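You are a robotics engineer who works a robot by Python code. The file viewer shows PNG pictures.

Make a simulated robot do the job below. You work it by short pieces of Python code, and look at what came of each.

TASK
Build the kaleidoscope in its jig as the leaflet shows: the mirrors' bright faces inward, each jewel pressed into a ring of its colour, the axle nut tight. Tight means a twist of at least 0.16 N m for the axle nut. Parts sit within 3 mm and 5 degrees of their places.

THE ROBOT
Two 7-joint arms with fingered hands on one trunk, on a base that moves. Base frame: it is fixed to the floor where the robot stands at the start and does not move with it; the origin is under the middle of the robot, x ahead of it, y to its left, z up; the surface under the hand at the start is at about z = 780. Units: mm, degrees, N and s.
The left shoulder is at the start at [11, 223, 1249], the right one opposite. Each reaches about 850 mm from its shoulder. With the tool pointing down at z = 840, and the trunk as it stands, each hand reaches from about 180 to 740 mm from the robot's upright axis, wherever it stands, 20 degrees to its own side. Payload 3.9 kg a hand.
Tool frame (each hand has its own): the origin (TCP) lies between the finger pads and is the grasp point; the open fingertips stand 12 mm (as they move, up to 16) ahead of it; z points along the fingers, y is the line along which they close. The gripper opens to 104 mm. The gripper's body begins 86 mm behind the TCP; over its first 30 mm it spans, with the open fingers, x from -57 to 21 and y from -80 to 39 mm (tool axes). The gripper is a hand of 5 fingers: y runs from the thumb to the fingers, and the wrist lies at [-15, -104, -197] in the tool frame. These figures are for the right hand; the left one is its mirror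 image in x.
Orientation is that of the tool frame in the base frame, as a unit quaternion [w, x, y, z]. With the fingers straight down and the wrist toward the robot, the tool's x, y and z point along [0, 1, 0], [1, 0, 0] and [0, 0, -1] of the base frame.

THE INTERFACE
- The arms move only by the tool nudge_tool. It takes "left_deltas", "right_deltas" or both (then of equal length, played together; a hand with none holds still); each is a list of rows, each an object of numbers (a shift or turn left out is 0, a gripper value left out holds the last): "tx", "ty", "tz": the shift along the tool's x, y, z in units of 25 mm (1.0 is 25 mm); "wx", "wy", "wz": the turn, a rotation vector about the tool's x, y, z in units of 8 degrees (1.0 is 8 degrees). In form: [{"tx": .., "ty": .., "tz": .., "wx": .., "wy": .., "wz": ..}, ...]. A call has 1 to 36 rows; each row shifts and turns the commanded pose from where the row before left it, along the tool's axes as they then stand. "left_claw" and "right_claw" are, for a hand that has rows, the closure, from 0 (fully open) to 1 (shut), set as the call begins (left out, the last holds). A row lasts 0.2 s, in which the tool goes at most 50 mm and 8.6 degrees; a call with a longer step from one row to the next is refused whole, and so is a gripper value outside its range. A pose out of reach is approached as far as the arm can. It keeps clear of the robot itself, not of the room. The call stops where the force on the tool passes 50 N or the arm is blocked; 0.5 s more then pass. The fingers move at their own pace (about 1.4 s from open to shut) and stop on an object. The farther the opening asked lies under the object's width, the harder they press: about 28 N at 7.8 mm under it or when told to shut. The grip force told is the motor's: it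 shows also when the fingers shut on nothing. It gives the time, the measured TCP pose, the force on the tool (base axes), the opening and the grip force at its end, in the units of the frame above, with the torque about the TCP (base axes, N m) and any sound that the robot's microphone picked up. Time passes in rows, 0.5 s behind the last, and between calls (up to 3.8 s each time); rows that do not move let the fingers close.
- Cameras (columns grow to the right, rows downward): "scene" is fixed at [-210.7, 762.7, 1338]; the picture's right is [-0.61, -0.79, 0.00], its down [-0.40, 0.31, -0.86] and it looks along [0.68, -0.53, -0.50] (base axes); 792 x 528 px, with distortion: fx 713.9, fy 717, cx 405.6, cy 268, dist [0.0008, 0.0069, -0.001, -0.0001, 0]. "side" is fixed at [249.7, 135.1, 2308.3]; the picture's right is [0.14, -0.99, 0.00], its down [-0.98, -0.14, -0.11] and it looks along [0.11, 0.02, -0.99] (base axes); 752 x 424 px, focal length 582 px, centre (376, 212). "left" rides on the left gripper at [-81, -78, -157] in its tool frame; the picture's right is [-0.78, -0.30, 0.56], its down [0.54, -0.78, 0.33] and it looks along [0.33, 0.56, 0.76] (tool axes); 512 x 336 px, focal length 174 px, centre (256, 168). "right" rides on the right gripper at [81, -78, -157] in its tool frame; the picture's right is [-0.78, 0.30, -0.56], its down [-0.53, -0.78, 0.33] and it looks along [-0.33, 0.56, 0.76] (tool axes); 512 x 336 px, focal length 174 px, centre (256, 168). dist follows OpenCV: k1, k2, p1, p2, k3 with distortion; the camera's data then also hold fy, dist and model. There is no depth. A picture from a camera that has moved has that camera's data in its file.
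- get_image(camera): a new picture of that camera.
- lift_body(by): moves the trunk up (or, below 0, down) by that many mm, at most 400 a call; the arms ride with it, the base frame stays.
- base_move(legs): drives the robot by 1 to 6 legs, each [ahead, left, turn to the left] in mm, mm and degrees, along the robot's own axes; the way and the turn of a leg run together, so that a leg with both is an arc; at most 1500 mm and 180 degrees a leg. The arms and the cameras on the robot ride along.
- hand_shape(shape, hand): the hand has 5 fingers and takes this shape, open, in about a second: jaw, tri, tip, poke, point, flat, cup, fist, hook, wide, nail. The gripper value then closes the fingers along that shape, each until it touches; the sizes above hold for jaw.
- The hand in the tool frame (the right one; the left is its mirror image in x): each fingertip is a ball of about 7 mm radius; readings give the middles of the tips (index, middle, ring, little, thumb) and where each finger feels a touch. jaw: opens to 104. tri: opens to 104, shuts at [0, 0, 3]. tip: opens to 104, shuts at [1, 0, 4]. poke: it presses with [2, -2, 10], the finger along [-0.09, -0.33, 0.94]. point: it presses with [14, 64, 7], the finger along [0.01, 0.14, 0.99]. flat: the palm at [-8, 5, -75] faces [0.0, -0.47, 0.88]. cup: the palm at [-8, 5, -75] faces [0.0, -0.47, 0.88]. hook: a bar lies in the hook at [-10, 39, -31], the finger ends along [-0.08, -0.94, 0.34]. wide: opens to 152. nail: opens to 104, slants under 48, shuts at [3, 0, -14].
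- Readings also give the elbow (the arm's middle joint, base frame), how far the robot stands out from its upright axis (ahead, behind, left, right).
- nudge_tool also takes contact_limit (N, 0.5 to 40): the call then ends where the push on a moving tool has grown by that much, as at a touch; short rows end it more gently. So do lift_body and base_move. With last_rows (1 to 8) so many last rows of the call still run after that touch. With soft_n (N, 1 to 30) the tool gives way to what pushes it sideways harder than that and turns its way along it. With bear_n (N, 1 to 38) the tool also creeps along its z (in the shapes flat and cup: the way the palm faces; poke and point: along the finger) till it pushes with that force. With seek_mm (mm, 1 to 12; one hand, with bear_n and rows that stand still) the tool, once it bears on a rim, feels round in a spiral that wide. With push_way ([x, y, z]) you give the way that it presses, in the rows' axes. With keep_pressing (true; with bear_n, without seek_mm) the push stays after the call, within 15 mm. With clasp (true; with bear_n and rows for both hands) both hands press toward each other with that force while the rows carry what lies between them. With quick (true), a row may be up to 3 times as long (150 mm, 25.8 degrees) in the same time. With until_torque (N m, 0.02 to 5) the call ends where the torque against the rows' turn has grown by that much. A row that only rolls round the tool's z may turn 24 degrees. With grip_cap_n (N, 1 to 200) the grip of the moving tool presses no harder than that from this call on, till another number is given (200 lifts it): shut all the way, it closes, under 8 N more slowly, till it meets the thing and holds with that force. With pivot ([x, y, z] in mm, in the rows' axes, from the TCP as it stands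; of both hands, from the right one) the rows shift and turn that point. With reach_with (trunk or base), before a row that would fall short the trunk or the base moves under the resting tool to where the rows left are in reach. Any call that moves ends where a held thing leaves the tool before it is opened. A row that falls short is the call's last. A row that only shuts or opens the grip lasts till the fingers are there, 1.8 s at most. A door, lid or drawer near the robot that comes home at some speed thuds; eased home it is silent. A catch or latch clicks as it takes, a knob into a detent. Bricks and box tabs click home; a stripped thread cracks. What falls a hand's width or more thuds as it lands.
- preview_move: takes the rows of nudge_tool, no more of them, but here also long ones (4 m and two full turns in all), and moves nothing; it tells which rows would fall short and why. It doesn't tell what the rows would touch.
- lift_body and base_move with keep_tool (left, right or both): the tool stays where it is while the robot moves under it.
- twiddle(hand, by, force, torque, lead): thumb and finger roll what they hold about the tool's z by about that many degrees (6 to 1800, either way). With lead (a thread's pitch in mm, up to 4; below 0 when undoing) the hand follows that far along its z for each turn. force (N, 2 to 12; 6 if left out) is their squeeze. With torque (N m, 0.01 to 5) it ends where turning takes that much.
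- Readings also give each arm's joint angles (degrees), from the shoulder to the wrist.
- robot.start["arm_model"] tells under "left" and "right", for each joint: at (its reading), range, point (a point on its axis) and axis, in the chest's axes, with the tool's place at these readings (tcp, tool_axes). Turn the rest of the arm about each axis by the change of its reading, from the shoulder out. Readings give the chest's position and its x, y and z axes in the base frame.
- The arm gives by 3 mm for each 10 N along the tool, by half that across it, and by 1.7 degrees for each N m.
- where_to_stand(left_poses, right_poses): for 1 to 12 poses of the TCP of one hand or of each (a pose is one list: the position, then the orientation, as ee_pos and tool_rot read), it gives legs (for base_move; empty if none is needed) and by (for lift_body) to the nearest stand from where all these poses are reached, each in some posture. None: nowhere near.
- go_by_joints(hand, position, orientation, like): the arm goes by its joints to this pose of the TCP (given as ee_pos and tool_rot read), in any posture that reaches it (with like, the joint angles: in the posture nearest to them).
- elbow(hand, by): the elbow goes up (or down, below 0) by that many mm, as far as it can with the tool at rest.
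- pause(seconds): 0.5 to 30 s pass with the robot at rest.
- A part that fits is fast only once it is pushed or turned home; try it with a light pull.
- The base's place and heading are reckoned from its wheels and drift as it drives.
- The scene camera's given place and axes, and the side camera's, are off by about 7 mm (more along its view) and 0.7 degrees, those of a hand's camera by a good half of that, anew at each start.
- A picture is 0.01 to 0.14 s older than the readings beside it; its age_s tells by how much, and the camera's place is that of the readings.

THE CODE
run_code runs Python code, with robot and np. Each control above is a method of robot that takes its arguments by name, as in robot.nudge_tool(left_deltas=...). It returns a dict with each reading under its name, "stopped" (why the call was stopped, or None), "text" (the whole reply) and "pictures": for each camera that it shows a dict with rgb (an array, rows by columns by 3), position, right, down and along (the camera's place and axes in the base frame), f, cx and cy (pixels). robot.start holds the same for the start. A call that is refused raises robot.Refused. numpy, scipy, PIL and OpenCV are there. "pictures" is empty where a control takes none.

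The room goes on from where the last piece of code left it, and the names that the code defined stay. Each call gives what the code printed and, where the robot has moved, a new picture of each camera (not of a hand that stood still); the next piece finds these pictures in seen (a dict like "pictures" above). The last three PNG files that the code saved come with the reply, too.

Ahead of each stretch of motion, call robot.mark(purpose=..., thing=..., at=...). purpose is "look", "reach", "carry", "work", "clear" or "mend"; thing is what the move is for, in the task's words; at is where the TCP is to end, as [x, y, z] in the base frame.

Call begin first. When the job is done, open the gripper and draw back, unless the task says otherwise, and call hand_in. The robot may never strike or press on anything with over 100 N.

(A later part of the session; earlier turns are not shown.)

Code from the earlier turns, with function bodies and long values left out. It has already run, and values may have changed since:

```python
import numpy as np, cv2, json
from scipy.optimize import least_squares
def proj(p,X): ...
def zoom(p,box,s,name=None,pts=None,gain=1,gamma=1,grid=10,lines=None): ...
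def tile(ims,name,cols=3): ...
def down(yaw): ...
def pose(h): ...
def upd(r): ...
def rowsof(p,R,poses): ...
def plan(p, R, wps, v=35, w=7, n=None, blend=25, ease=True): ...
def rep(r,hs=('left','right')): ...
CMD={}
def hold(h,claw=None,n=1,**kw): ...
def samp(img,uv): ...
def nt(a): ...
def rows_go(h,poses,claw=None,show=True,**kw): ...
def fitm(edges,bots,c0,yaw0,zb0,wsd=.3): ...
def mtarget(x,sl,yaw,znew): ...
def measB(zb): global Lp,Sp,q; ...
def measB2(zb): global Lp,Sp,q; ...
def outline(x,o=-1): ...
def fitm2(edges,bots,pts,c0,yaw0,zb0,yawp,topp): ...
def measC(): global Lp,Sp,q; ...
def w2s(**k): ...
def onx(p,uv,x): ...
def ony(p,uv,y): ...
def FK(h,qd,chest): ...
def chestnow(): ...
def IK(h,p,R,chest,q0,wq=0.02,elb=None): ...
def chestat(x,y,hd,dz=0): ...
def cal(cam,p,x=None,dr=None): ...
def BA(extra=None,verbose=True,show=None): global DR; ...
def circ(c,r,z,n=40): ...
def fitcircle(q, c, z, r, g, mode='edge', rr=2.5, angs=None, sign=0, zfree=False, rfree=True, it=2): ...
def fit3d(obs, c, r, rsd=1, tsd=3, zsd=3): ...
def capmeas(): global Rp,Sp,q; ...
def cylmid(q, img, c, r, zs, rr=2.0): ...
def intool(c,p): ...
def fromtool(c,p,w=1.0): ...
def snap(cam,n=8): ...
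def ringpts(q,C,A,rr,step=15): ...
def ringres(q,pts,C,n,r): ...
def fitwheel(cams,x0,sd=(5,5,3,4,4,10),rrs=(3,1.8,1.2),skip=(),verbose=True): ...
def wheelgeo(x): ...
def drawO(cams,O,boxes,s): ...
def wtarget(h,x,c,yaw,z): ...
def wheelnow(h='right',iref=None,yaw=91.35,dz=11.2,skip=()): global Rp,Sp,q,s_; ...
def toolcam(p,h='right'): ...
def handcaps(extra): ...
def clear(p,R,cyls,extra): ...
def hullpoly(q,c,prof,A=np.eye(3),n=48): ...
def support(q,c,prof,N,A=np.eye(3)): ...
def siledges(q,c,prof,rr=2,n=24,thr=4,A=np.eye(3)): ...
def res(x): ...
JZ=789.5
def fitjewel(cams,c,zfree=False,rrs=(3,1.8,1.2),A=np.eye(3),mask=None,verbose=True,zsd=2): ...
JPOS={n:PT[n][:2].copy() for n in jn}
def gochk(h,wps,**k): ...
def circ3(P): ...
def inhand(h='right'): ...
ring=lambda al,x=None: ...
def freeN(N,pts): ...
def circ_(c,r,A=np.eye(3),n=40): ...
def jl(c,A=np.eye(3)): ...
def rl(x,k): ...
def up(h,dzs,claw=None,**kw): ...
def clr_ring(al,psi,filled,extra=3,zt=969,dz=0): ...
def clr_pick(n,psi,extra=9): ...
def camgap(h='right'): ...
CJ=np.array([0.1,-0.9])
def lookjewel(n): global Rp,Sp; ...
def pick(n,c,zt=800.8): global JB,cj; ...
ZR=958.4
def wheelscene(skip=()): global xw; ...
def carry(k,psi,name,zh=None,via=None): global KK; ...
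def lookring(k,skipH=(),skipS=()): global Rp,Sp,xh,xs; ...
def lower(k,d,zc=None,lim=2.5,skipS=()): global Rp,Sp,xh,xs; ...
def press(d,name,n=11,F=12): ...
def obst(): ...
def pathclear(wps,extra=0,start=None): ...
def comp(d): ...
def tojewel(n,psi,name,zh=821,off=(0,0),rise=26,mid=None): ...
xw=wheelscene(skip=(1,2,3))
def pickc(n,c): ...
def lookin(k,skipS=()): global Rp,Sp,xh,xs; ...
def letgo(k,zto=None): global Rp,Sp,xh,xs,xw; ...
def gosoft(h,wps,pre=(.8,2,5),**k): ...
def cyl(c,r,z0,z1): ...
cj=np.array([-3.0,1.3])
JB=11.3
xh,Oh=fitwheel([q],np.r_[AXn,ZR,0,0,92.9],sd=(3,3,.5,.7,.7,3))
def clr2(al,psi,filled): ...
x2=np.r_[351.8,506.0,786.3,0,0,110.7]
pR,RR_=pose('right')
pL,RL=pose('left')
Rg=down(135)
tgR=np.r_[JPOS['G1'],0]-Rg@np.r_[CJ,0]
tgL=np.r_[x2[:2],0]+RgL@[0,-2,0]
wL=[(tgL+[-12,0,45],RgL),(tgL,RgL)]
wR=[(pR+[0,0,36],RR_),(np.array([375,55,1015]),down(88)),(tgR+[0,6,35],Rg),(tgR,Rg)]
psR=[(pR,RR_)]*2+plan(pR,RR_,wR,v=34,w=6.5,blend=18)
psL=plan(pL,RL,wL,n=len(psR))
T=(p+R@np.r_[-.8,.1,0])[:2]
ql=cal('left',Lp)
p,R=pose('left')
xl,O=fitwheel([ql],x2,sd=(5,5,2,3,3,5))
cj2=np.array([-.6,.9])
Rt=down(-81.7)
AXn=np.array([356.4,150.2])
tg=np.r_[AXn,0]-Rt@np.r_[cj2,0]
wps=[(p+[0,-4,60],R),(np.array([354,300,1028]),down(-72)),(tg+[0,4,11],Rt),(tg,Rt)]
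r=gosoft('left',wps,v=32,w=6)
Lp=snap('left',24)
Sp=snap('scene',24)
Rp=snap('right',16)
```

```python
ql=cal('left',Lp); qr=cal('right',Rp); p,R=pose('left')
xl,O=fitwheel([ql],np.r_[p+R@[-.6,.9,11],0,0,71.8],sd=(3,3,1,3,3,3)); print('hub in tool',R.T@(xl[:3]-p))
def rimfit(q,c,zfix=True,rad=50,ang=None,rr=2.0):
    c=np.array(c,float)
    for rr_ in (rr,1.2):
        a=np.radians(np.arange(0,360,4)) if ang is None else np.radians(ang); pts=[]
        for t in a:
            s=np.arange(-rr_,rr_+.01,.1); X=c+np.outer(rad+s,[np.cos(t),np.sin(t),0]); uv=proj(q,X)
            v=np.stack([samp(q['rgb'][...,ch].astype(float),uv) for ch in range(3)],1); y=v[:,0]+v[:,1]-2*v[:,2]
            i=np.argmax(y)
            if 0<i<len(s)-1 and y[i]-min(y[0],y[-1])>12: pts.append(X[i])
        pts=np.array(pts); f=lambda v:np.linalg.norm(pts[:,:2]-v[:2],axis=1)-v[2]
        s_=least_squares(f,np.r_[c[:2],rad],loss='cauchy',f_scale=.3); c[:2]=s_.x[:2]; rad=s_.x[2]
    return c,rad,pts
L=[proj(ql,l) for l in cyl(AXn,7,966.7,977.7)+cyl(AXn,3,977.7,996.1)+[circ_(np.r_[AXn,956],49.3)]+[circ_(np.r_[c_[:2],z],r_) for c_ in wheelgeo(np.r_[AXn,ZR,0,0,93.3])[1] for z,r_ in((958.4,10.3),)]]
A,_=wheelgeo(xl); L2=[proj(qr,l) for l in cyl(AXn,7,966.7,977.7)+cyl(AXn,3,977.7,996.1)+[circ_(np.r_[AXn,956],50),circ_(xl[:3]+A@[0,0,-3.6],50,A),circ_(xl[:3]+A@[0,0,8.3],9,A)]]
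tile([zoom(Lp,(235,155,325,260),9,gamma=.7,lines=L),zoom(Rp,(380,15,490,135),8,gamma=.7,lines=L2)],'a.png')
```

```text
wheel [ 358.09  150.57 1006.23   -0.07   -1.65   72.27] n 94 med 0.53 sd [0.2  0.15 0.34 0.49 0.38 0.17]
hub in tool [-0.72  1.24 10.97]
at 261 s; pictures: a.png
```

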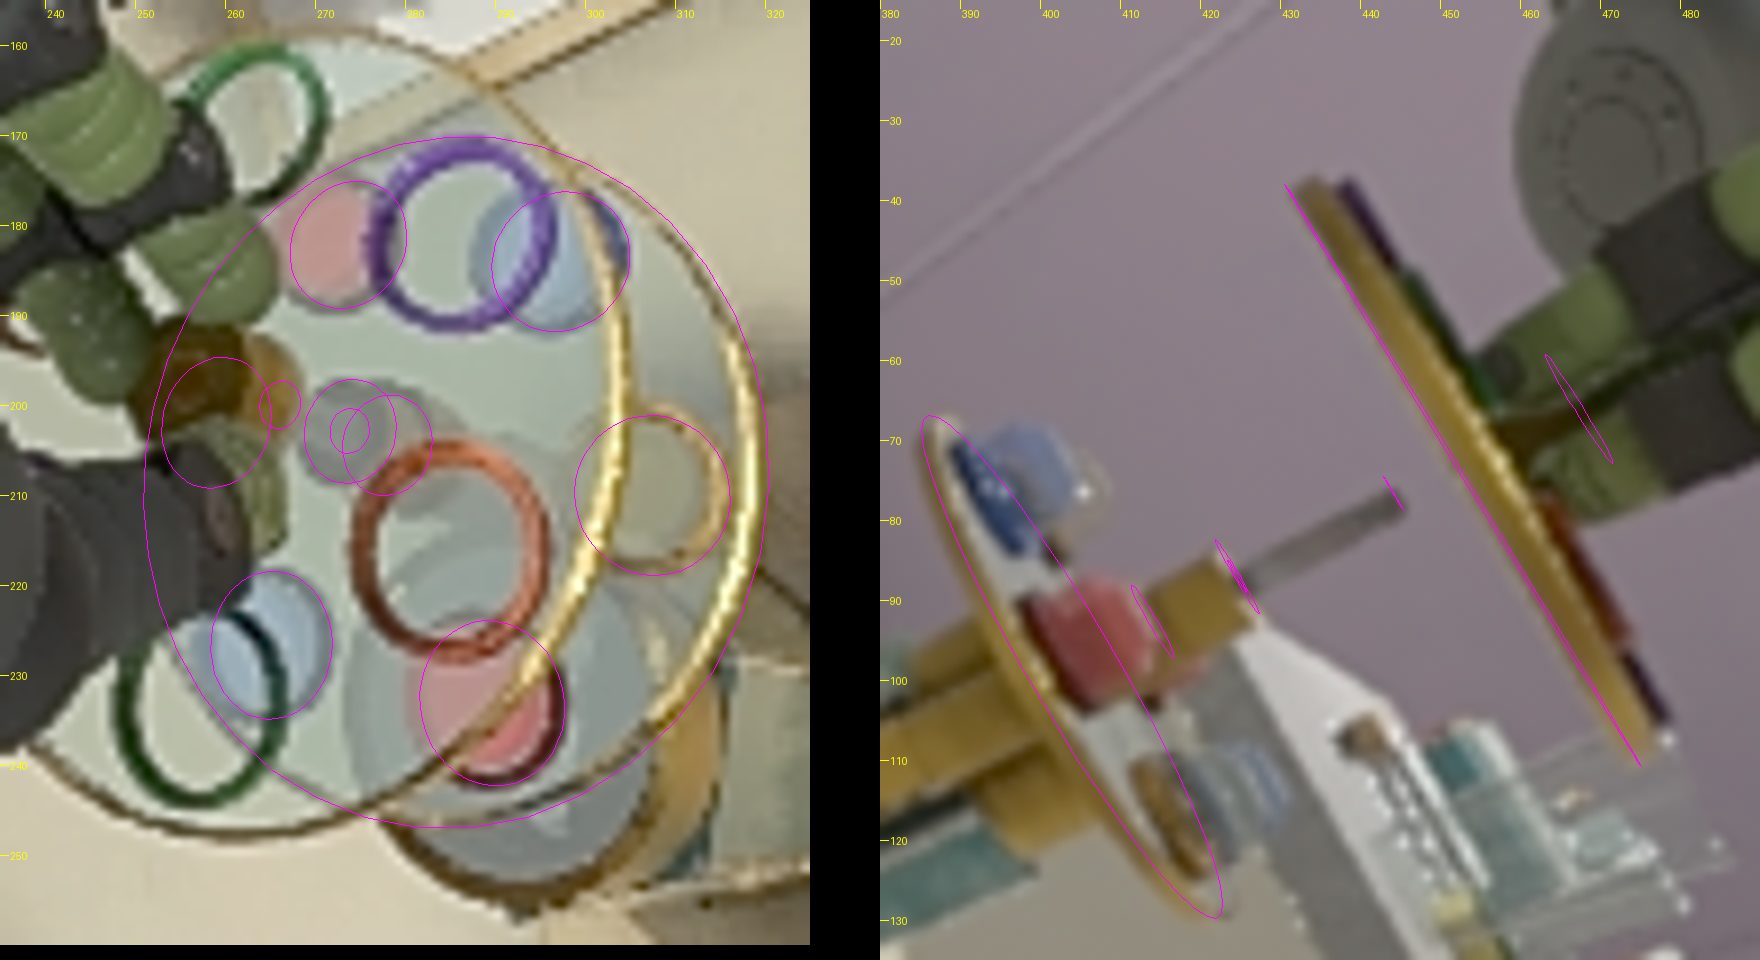

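```python
T=p[:2]+[.2,-.5]
r=rows_go('left',[(np.r_[T,z],R) for z in (1014,1011,1009,1007,1004,1000,996,993,991,989.5,988)],contact_limit=3); print(r['left_touch'],r.get('heard'))
Lp=snap('left',16); Rp=snap('right',16)
tile([zoom(Lp,(205,145,325,265),6.5,gamma=.7),zoom(Rp,(380,25,490,135),7,gamma=.7)],'a.png')
```

```text
err [-1.  -1.3  2.3]
t 263.6 stopped: stopped in row 10 (left hand): the force on the tool changed by as much as was asked; the commanded pose now lies on the row's line, as far along as the tool got {'left_touch': [[-4.6, 8.2, 4.0], [6.1, 6.9, 3.9], None, None, [0.4, -8.7, 2.5]], "left joints allow a turn about the tool's z of": [80.0, -130.0], 'stopped in row 10 (left hand)': "the force on the tool changed by as much as was asked; the commanded pose now lies on the row's line, as far along as the tool got"}
  left [357.8 150.1 990.3] yaw -81.3 z [0.002, 0.0, -1.0] F [-0.8, -0.4, 0.6] M [-0.02, 0.0, 0.01] open 8.6 grip 7.3 
    q [80.4, 1.7, -70.6, 95.2, 85.9, -73.1, -11.8] elbow [234.4, 520.2, 1092.6]
[[-4.6, 8.2, 4.0], [6.1, 6.9, 3.9], None, None, [0.4, -8.7, 2.5]] None
at 264 s; pictures: scene, left, side, a.png
```

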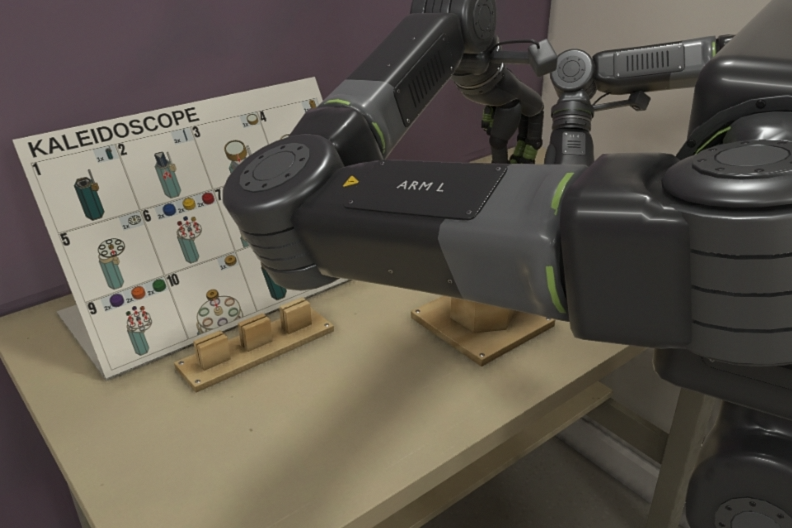

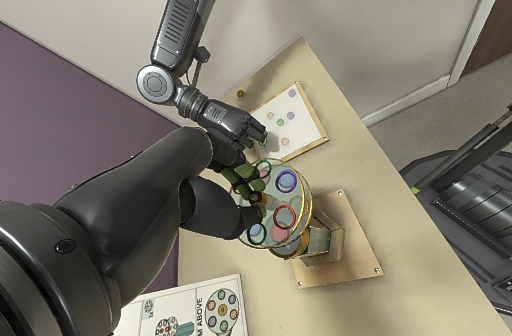

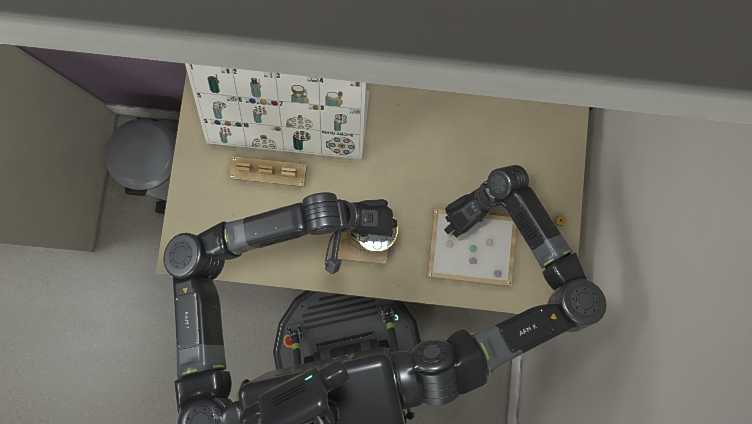

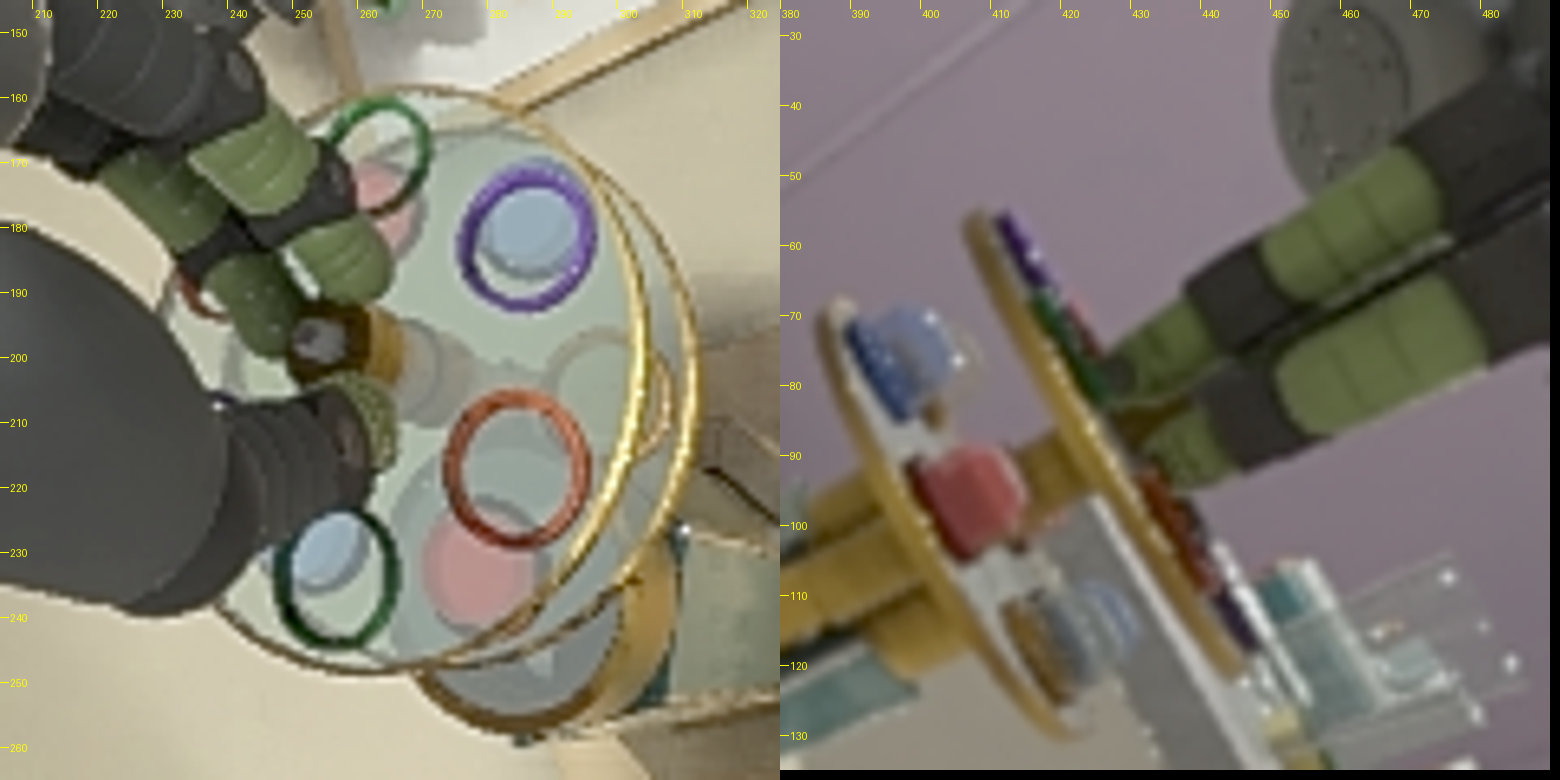

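```python
pR,RR_=pose('right'); pL,RL=pose('left')
c=lookjewel('G1'); Rg=down(135); tgR=np.r_[(c[:2]+JPOS['G1'])/2,0]-Rg@np.r_[CJ,0]; tgR[2]=816
wL=[(pL+[0,0,34],RL),(np.array([325,290,1022]),down(-74)),(np.array([259,507,960]),down(-62))]
psL=[(pL,RL)]*2+plan(pL,RL,wL,v=36,w=6.5,blend=18); psR=[(pR,RR_)]*(len(psL)-4)+plan(pR,RR_,[(tgR,Rg)],n=4)
a=dict(right_deltas=rowsof(pR,RR_,psR),left_deltas=rowsof(pL,RL,psL)); assert robot.preview_move(**a)['text'].startswith('every row')
robot.mark(purpose='clear',thing='wheel 2',at=[259,507,960])
r=upd(robot.nudge_tool(**a,left_claw=.85)); CMD['right']=psR[-1]; CMD['left']=psL[-1]; rep(r)
c=lookjewel('G1')
s_=cal('scene',Sp); xs,O=fitwheel([s_],np.r_[AXn,981.3,0,0,72],sd=(1,1,1,2,2,5))
zoom(Sp,(455,145,565,230),11,'b.png',gamma=.8,pts=np.concatenate([o[2] for o in O]))
```

```text
jewel [418.23 -65.18 789.5 ] n [21] med 0.83
map [416.81 -64.74] in tool [ 0.28 -3.95 43.68] map in tool [ 0.99 -2.64 43.69]
t 267.9 stopped: None {"left joints allow a turn about the tool's z of": [170.0, -170.0], "right joints allow a turn about the tool's z of": [80.0, -100.0]}
  left [259.2 509.7 963. ] yaw -62.3 z [0.001, -0.006, -1.0] F [0.5, -0.1, 0.5] M [0.0, 0.03, 0.03] open 14.3 grip 0.0 
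    q [60.3, 64.9, -50.7, 119.9, 103.2, -72.9, -33.4] elbow [-42.6, 735.5, 1086.3]
  right [416.6 -63.7 816.7] yaw 135.2 z [0.003, -0.003, -1.0] F [0.3, 0.8, 0.2] M [-0.02, 0.02, -0.01] open 18.0 grip 0.0 
    q [36.7, 76.8, -49.4, 94.2, 113.9, -85.2, -106.7] elbow [247.8, -276.9, 1092.6]
jewel [418.53 -65.64 789.5 ] n [19] med 0.75
map [416.81 -64.74] in tool [ 0.02 -2.61 27.21] map in tool [ 0.6  -0.76 27.2 ]
wheel [357.49 150.45 981.57  -0.12  -0.07  71.64] n 132 med 0.46 sd [0.82 0.88 0.51 0.15 0.16 0.28]
at 268 s; pictures: scene, right, left, side, a.png, b.png
```

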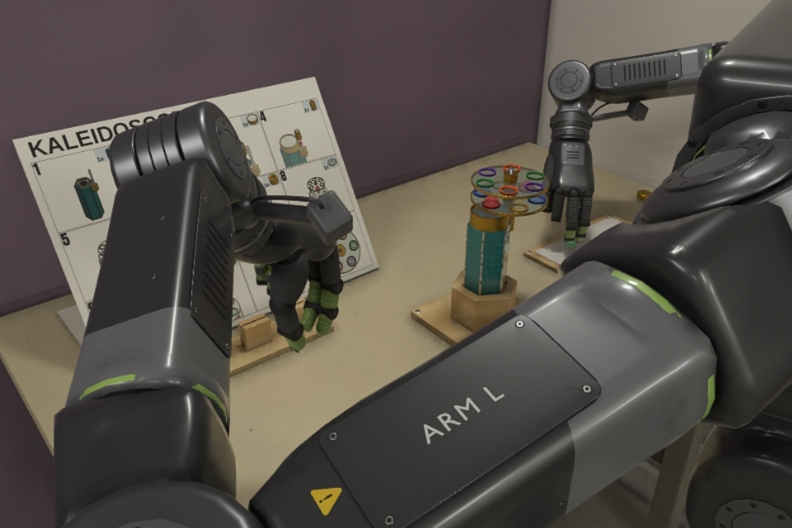

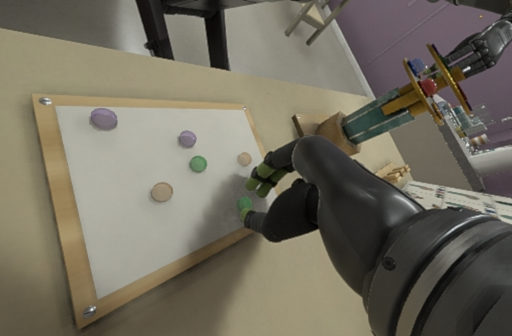

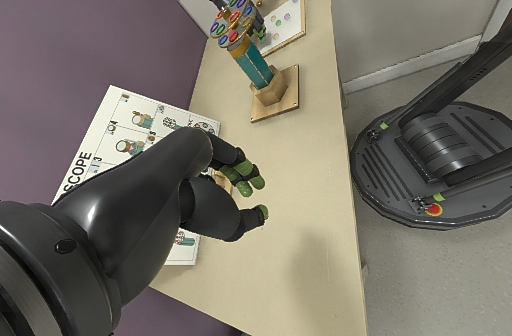

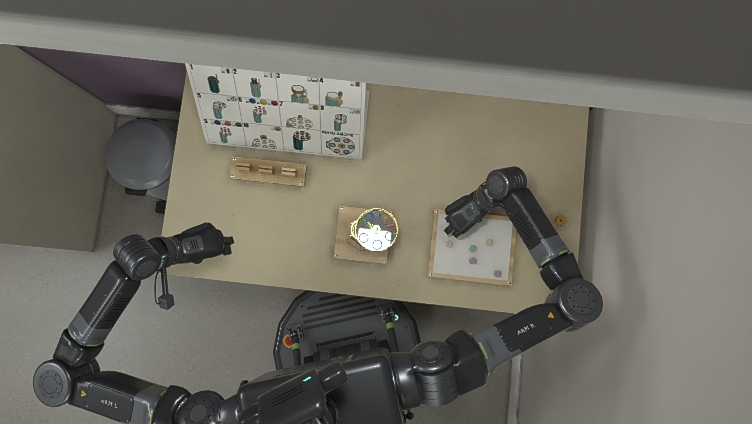

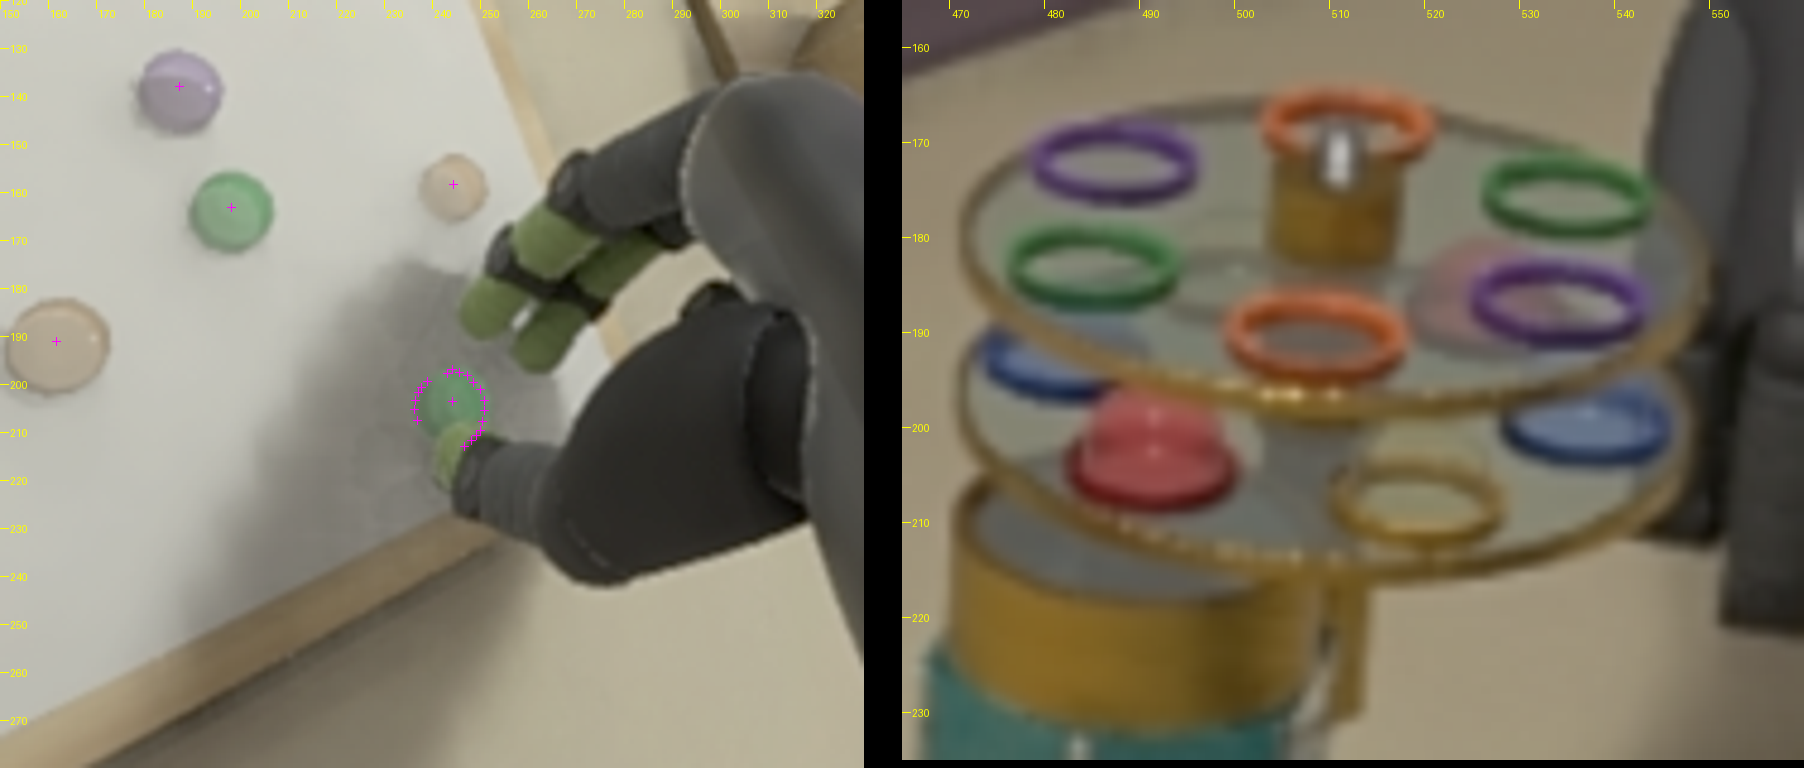

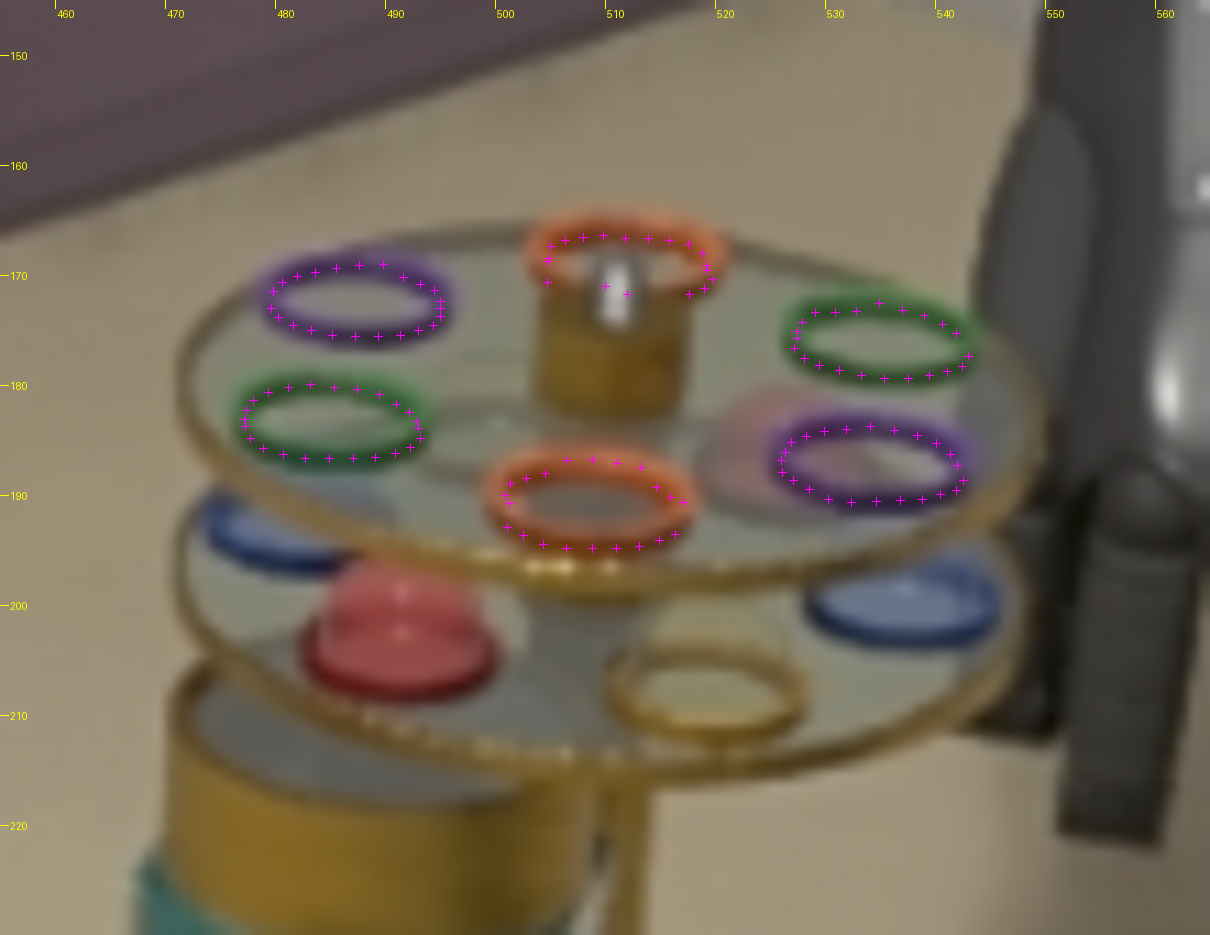

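```python
xw1=xw.copy(); ZR=981.6; DZ=23.2; FILLED=[]; xw=np.r_[357.2,150.6,ZR,0,0,71.6]
robot.mark(purpose='reach',thing='green jewel',at=[417.5,-64.5,801])
r=pick('G1',(c*2+np.r_[JPOS['G1'],JZ])/3,zt=800.6)
```

```text
269.6 stopped in row 4 (right hand): the force on the tool changed by as much as was asked; the commanded pose now lies on the row's line, as far along as the tool got [416.1 -66.  801.9] want [417.39 -64.63] F [0.8, 0.4, 0.7]
t 271.4 stopped: None {'left_mean force': [0.18, -0.01, 0.12], 'right_mean force': [0.1, -0.01, 1.04], 'right_touch': [[5.0, 8.3, 3.9], [-6.4, 7.9, 3.9], None, None, [0.3, -8.1, 5.2]], "right joints allow a turn about the tool's z of": [80.0, -100.0]}
  right [416.9 -65.6 801.4] yaw 135.3 z [-0.006, 0.004, -1.0] F [-0.6, 0.3, 2.2] M [0.02, 0.02, -0.01] open 7.6 grip 5.5 
    q [35.7, 75.5, -49.8, 92.1, 113.4, -84.7, -108.5] elbow [250.1, -271.7, 1084.7]
  tips [[9.5, 10.8, 4.2], [-9.1, 12.6, 4.1], [-24.9, -5.8, -64.7], [-35.8, -7.0, -68.9], [-0.7, -12.9, 3.6]]
tips circle [-0.82  1.2 ] 14.095601842719288
JB 11.899999999999977
jewel [418.55 -64.18 789.5 ] n [15] med 0.52
in tool [-2.19 -0.26 11.9 ]
at 271 s; pictures: scene, right, side, a.png
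```

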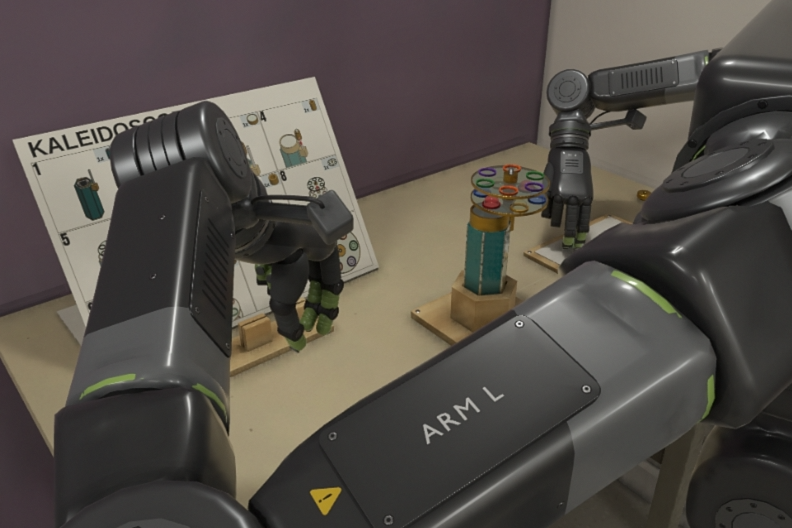

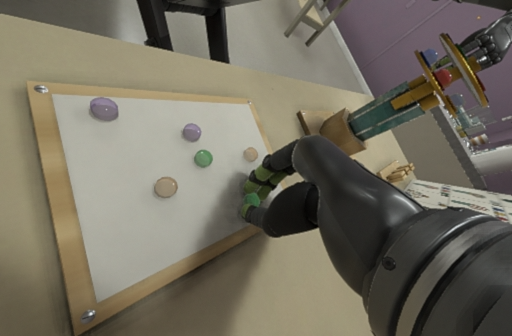

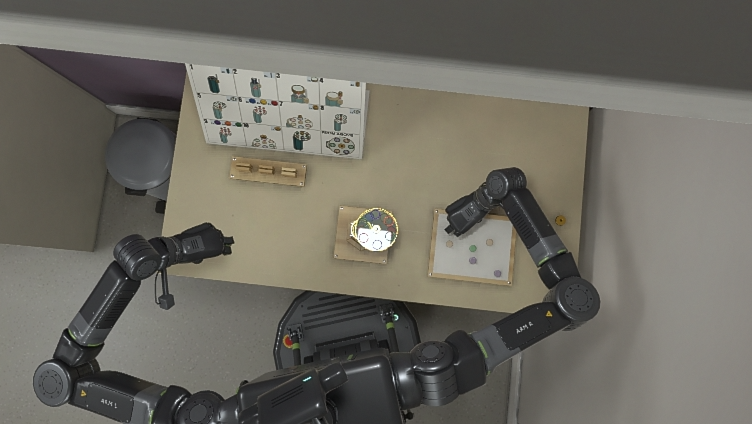

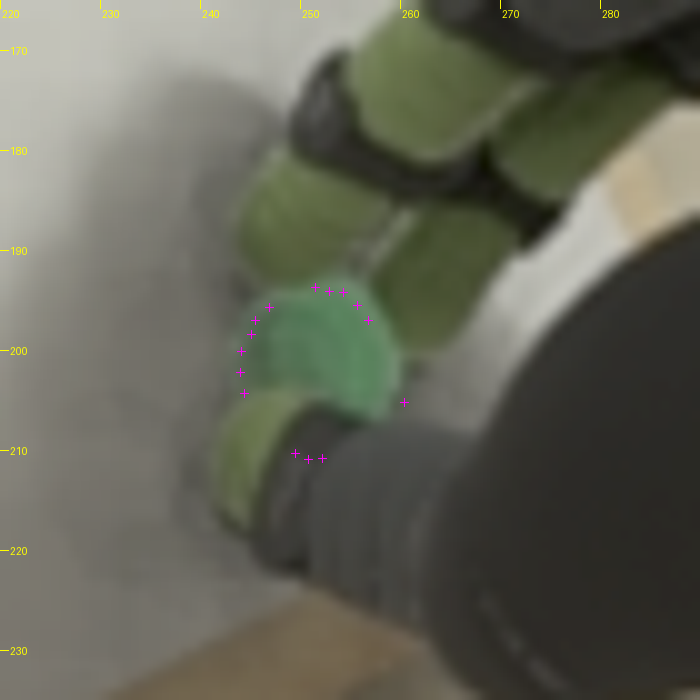

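```python
def lookring(k,skipH=(),skipS=()):
    global Rp,Sp,xs,xh
    Rp=snap('right',16); Sp=snap('scene',16); q=cal('right',Rp); s_=cal('scene',Sp); p,R=pose('right')
    xh,Oh=fitwheel([q],xw,sd=(3,3,.5,.3,.3,1.5),skip=skipH); xs=xw.copy()
    c0=p+R@np.r_[cj,JB]; ch,Oj=fitjewel([q],c0); 
    rs,rh=wheelgeo(xw)[1][k],wheelgeo(xh)[1][k]
    print('ring in tool: kin',R.T@(rs-p),'hand',R.T@(rh-p),' jewel in tool: tips',cj,'hand',R.T@(ch-p))
    a=zoom(Rp,(215,165,295,245),9.5,gamma=.7,pts=np.concatenate([o[2] for o in Oh]+[Oj[0][2]])); b=zoom(Sp,(465,135,560,215),9.5,gamma=.8,lines=[proj(s_,L) for L in jl(c0)[1:3]])
    tile([a,b],'a.png'); return R.T@(rh-p)
cj=np.array([-.8,.7]); JB=12.0
wps=carry(3,134,'green jewel'); assert pathclear(wps)>5
r=gosoft('right',wps,pre=(1.5,5)); print(r['right_touch'],camgap()); cj=inhand()-[0,.8]
d=lookring(3)
```

```text
min clearance 9.3 at [ 346.06  116.33 1001.2 ]
err [0.64 1.47 0.2 ]
t 274.8 stopped: None {'right_touch': [[5.0, 6.3, 3.0], [-7.4, 7.7, 3.9], None, None, [0.0, -8.5, 5.6]], "right joints allow a turn about the tool's z of": [70.0, -140.0]}
  right [ 346.7  117.8 1001.4] yaw 133.7 z [0.002, 0.001, -1.0] F [0.2, 0.2, 0.4] M [0.0, -0.01, 0.01] open 8.9 grip 5.0 
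    q [61.9, 60.0, -43.5, 119.8, 117.3, -92.9, -53.5] elbow [328.0, -207.7, 1081.4]
[[5.0, 6.3, 3.0], [-7.4, 7.7, 3.9], None, None, [0.0, -8.5, 5.6]] 64.69974927086399
tips circle [-1.29  0.82] 14.133433616730313
wheel [358.88 149.59 981.95   0.08  -0.04  71.51] n 39 med 0.54 sd [0.18 0.45 0.67 0.32 0.27 0.28]
jewel [347.59 118.47 989.4 ] n [18] med 1.06
ring in tool: kin [ 0.72  0.1  19.8 ] hand [ 0.22 -1.74 19.46]  jewel in tool: tips [-1.29  0.52] hand [-1.08 -0.13 12.  ]
at 275 s; pictures: scene, right, side, a.png
```

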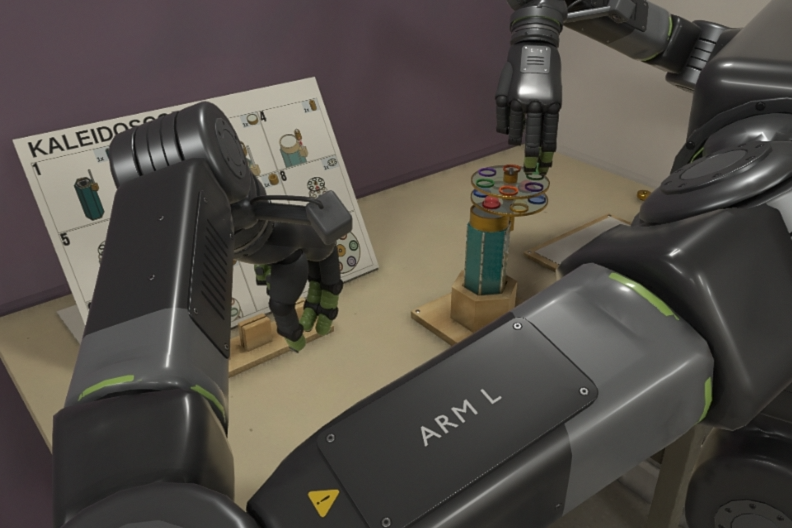

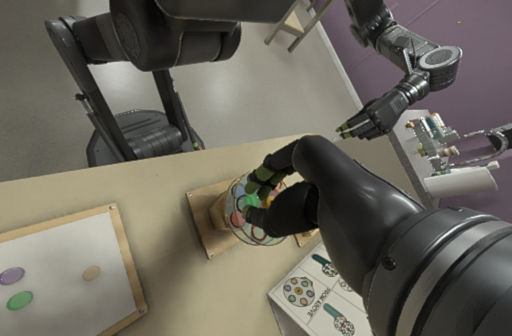

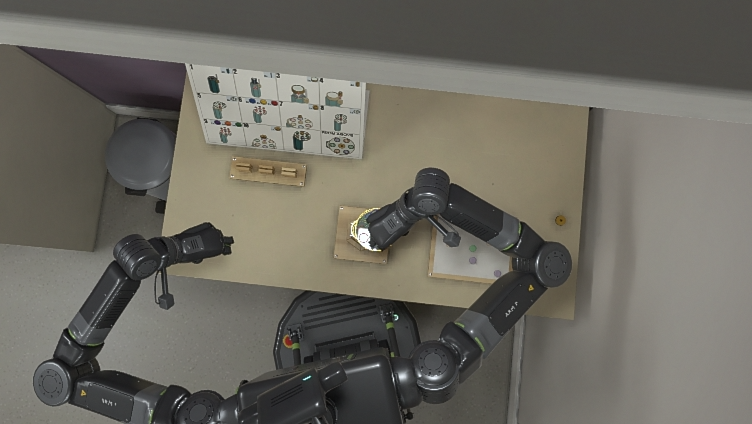

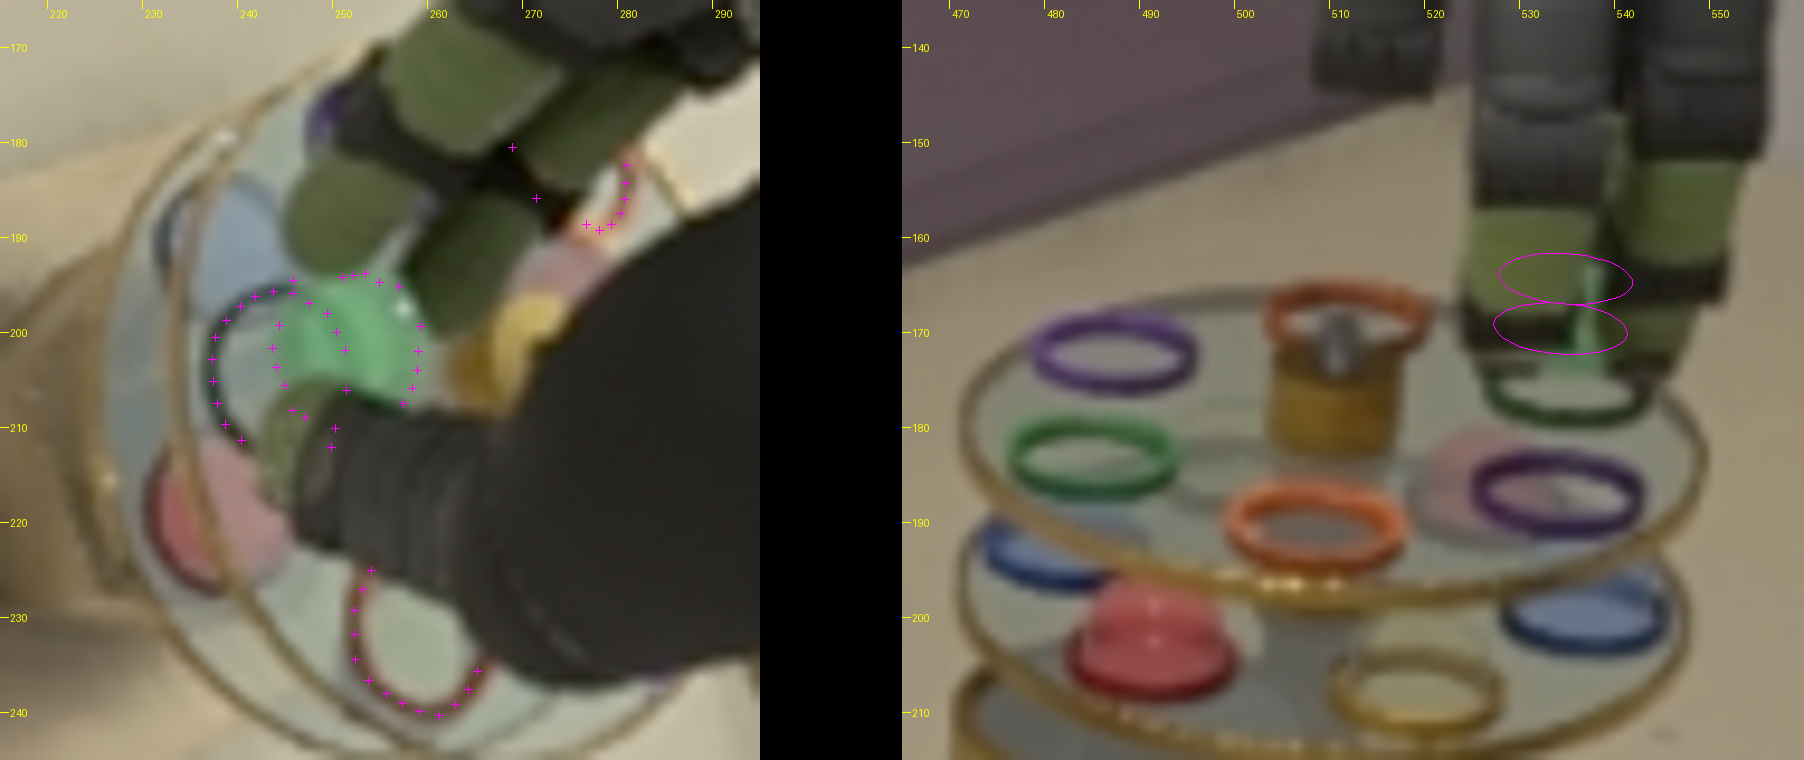

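```python
def lookin(k,skipS=()):
    global Rp,Sp,xs,xh
    Rp=snap('right',16); Sp=snap('scene',16); q=cal('right',Rp); p,R=pose('right')
    t=nt(xw[5]+60*k)[0]*4.3; xs=np.r_[xw[:2],ZR+.6,t[0],t[1],xw[5]]
    xh,Oh=fitwheel([q],xs,sd=(3,3,1,1,1,3)); xs[5]=xh[5]
    rs,rh=wheelgeo(xs)[1][k],wheelgeo(xh)[1][k]
    print('ring in tool: kin',R.T@(rs-p),'hand',R.T@(rh-p),'jewel',cj,JB)
    tile([zoom(Rp,(220,170,290,240),11,gamma=.7),zoom(Sp,(465,135,560,215),9.5,gamma=.8)],'a.png')
lower(3,comp([1.1,-1.2]))
```

```text
shift [ 0.07 -0.76]
276.4 stopped in row 6 (right hand): the force on the tool changed by as much as was asked; the commanded pose now lies on the row's line, as far along as the tool got [347.4 116.1 992.9] want [347.18 117.2 ] F [-0.7, -1.3, 1.2] [[4.9, 6.8, 3.4], [-6.1, 8.0, 5.0], None, None, [0.2, -8.0, 4.8]] None
wheel [358.75 149.18 981.6   -1.33  -3.81  72.24] n 29 med 0.42 sd [0.18 0.62 0.82 0.71 0.56 0.33]
ring in tool: kin [-0.23  1.51 13.32] hand [-0.36 -0.6  13.76] jewel [-1.29  0.52] 12.0
at 276 s; pictures: scene, right, side, a.png
```

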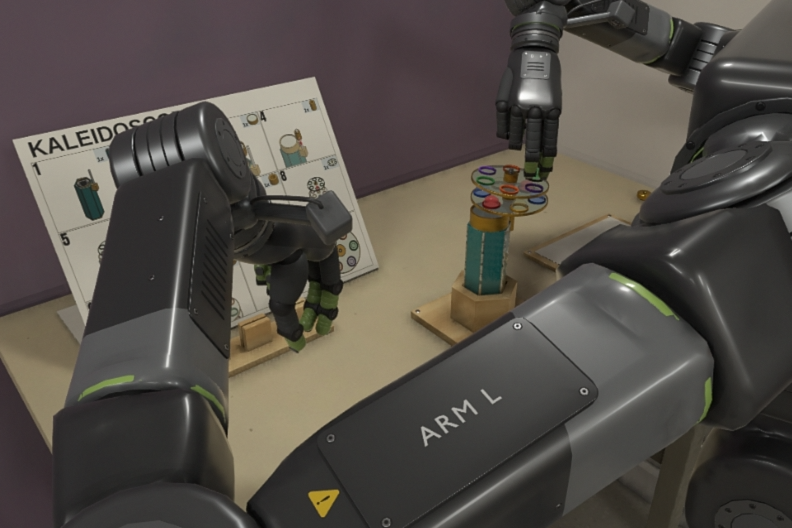

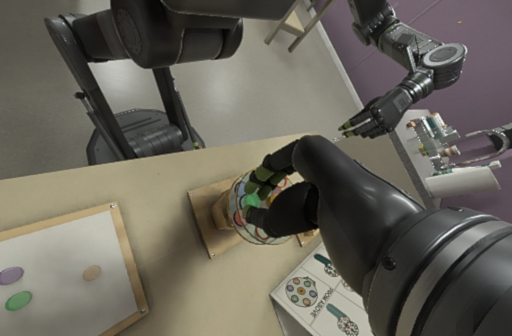

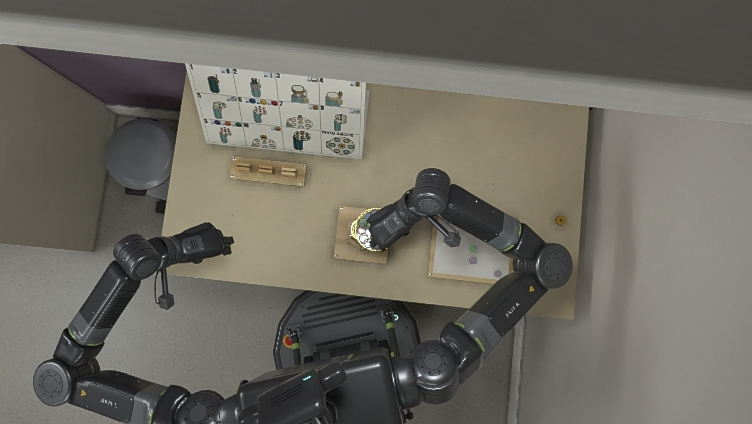

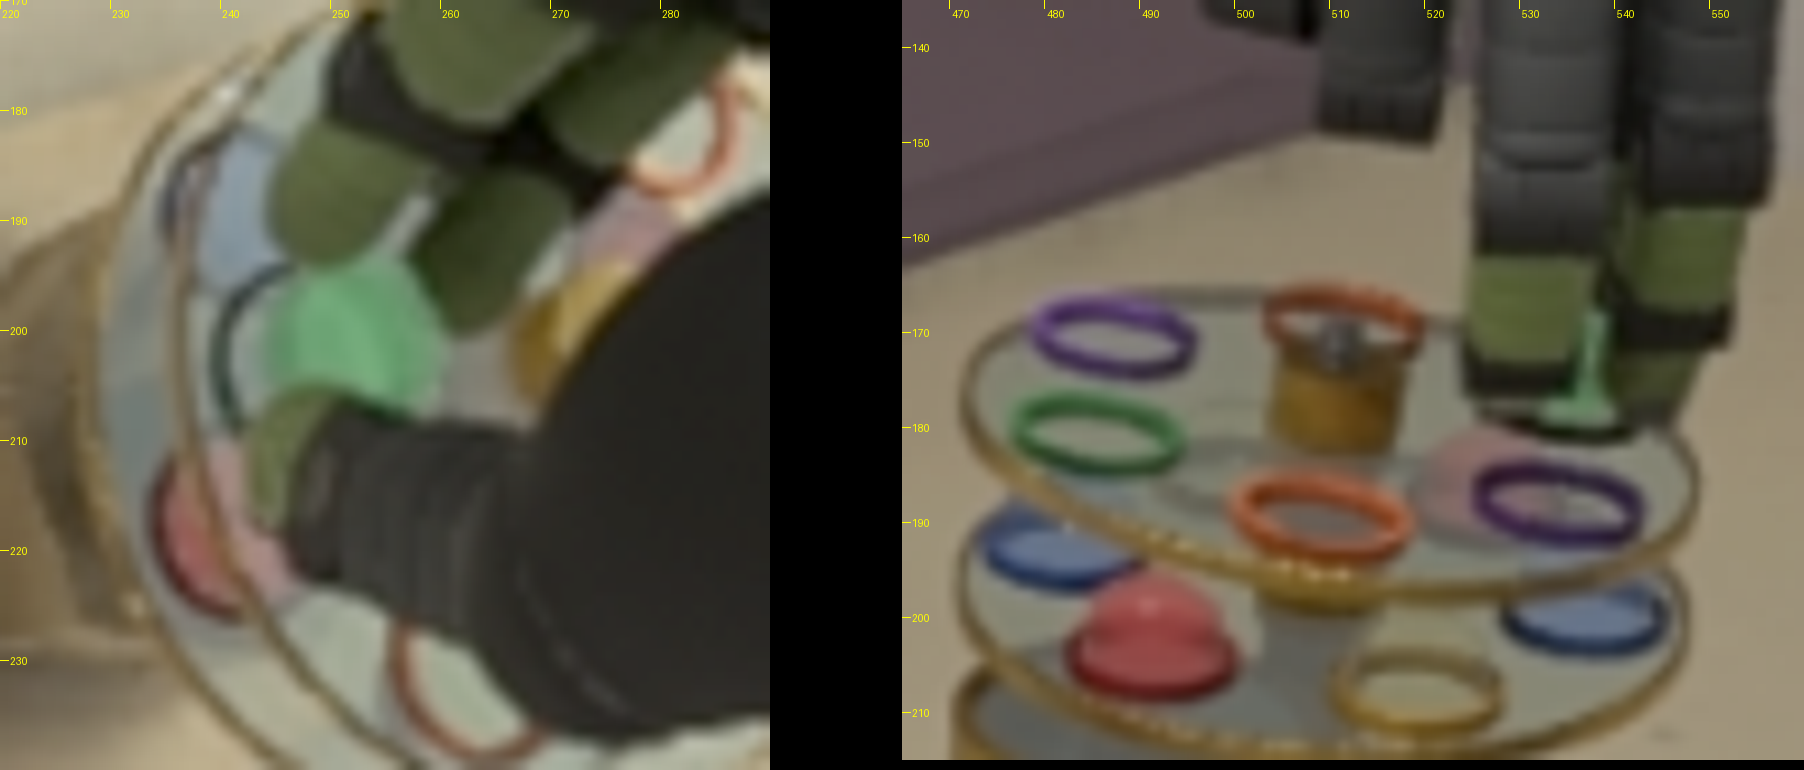

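```python
r=upd(robot.nudge_tool(right_deltas=[{'tx':.8/25},{},{},{}],bear_n=4,soft_n=1.5)); print(r['t'],pose('right')[0],r['right_wrist_force'],r['right_touch'],r.get('heard'))
lookin(3)
```

```text
277.4 [346.7 115.7 993.4] [0.3, 0.2, 2.9] [[4.4, 8.0, 4.5], [-5.7, 9.5, 6.3], None, None, [0.0, -7.2, 4.2]] None
wheel [358.86 149.08 982.32  -1.24  -4.36  72.  ] n 27 med 0.42 sd [0.21 0.52 0.67 0.72 0.57 0.41]
ring in tool: kin [-0.91  1.42 13.83] hand [-1.07 -0.81 13.84] jewel [-1.29  0.52] 12.0
at 277 s; pictures: scene, side, a.png
```

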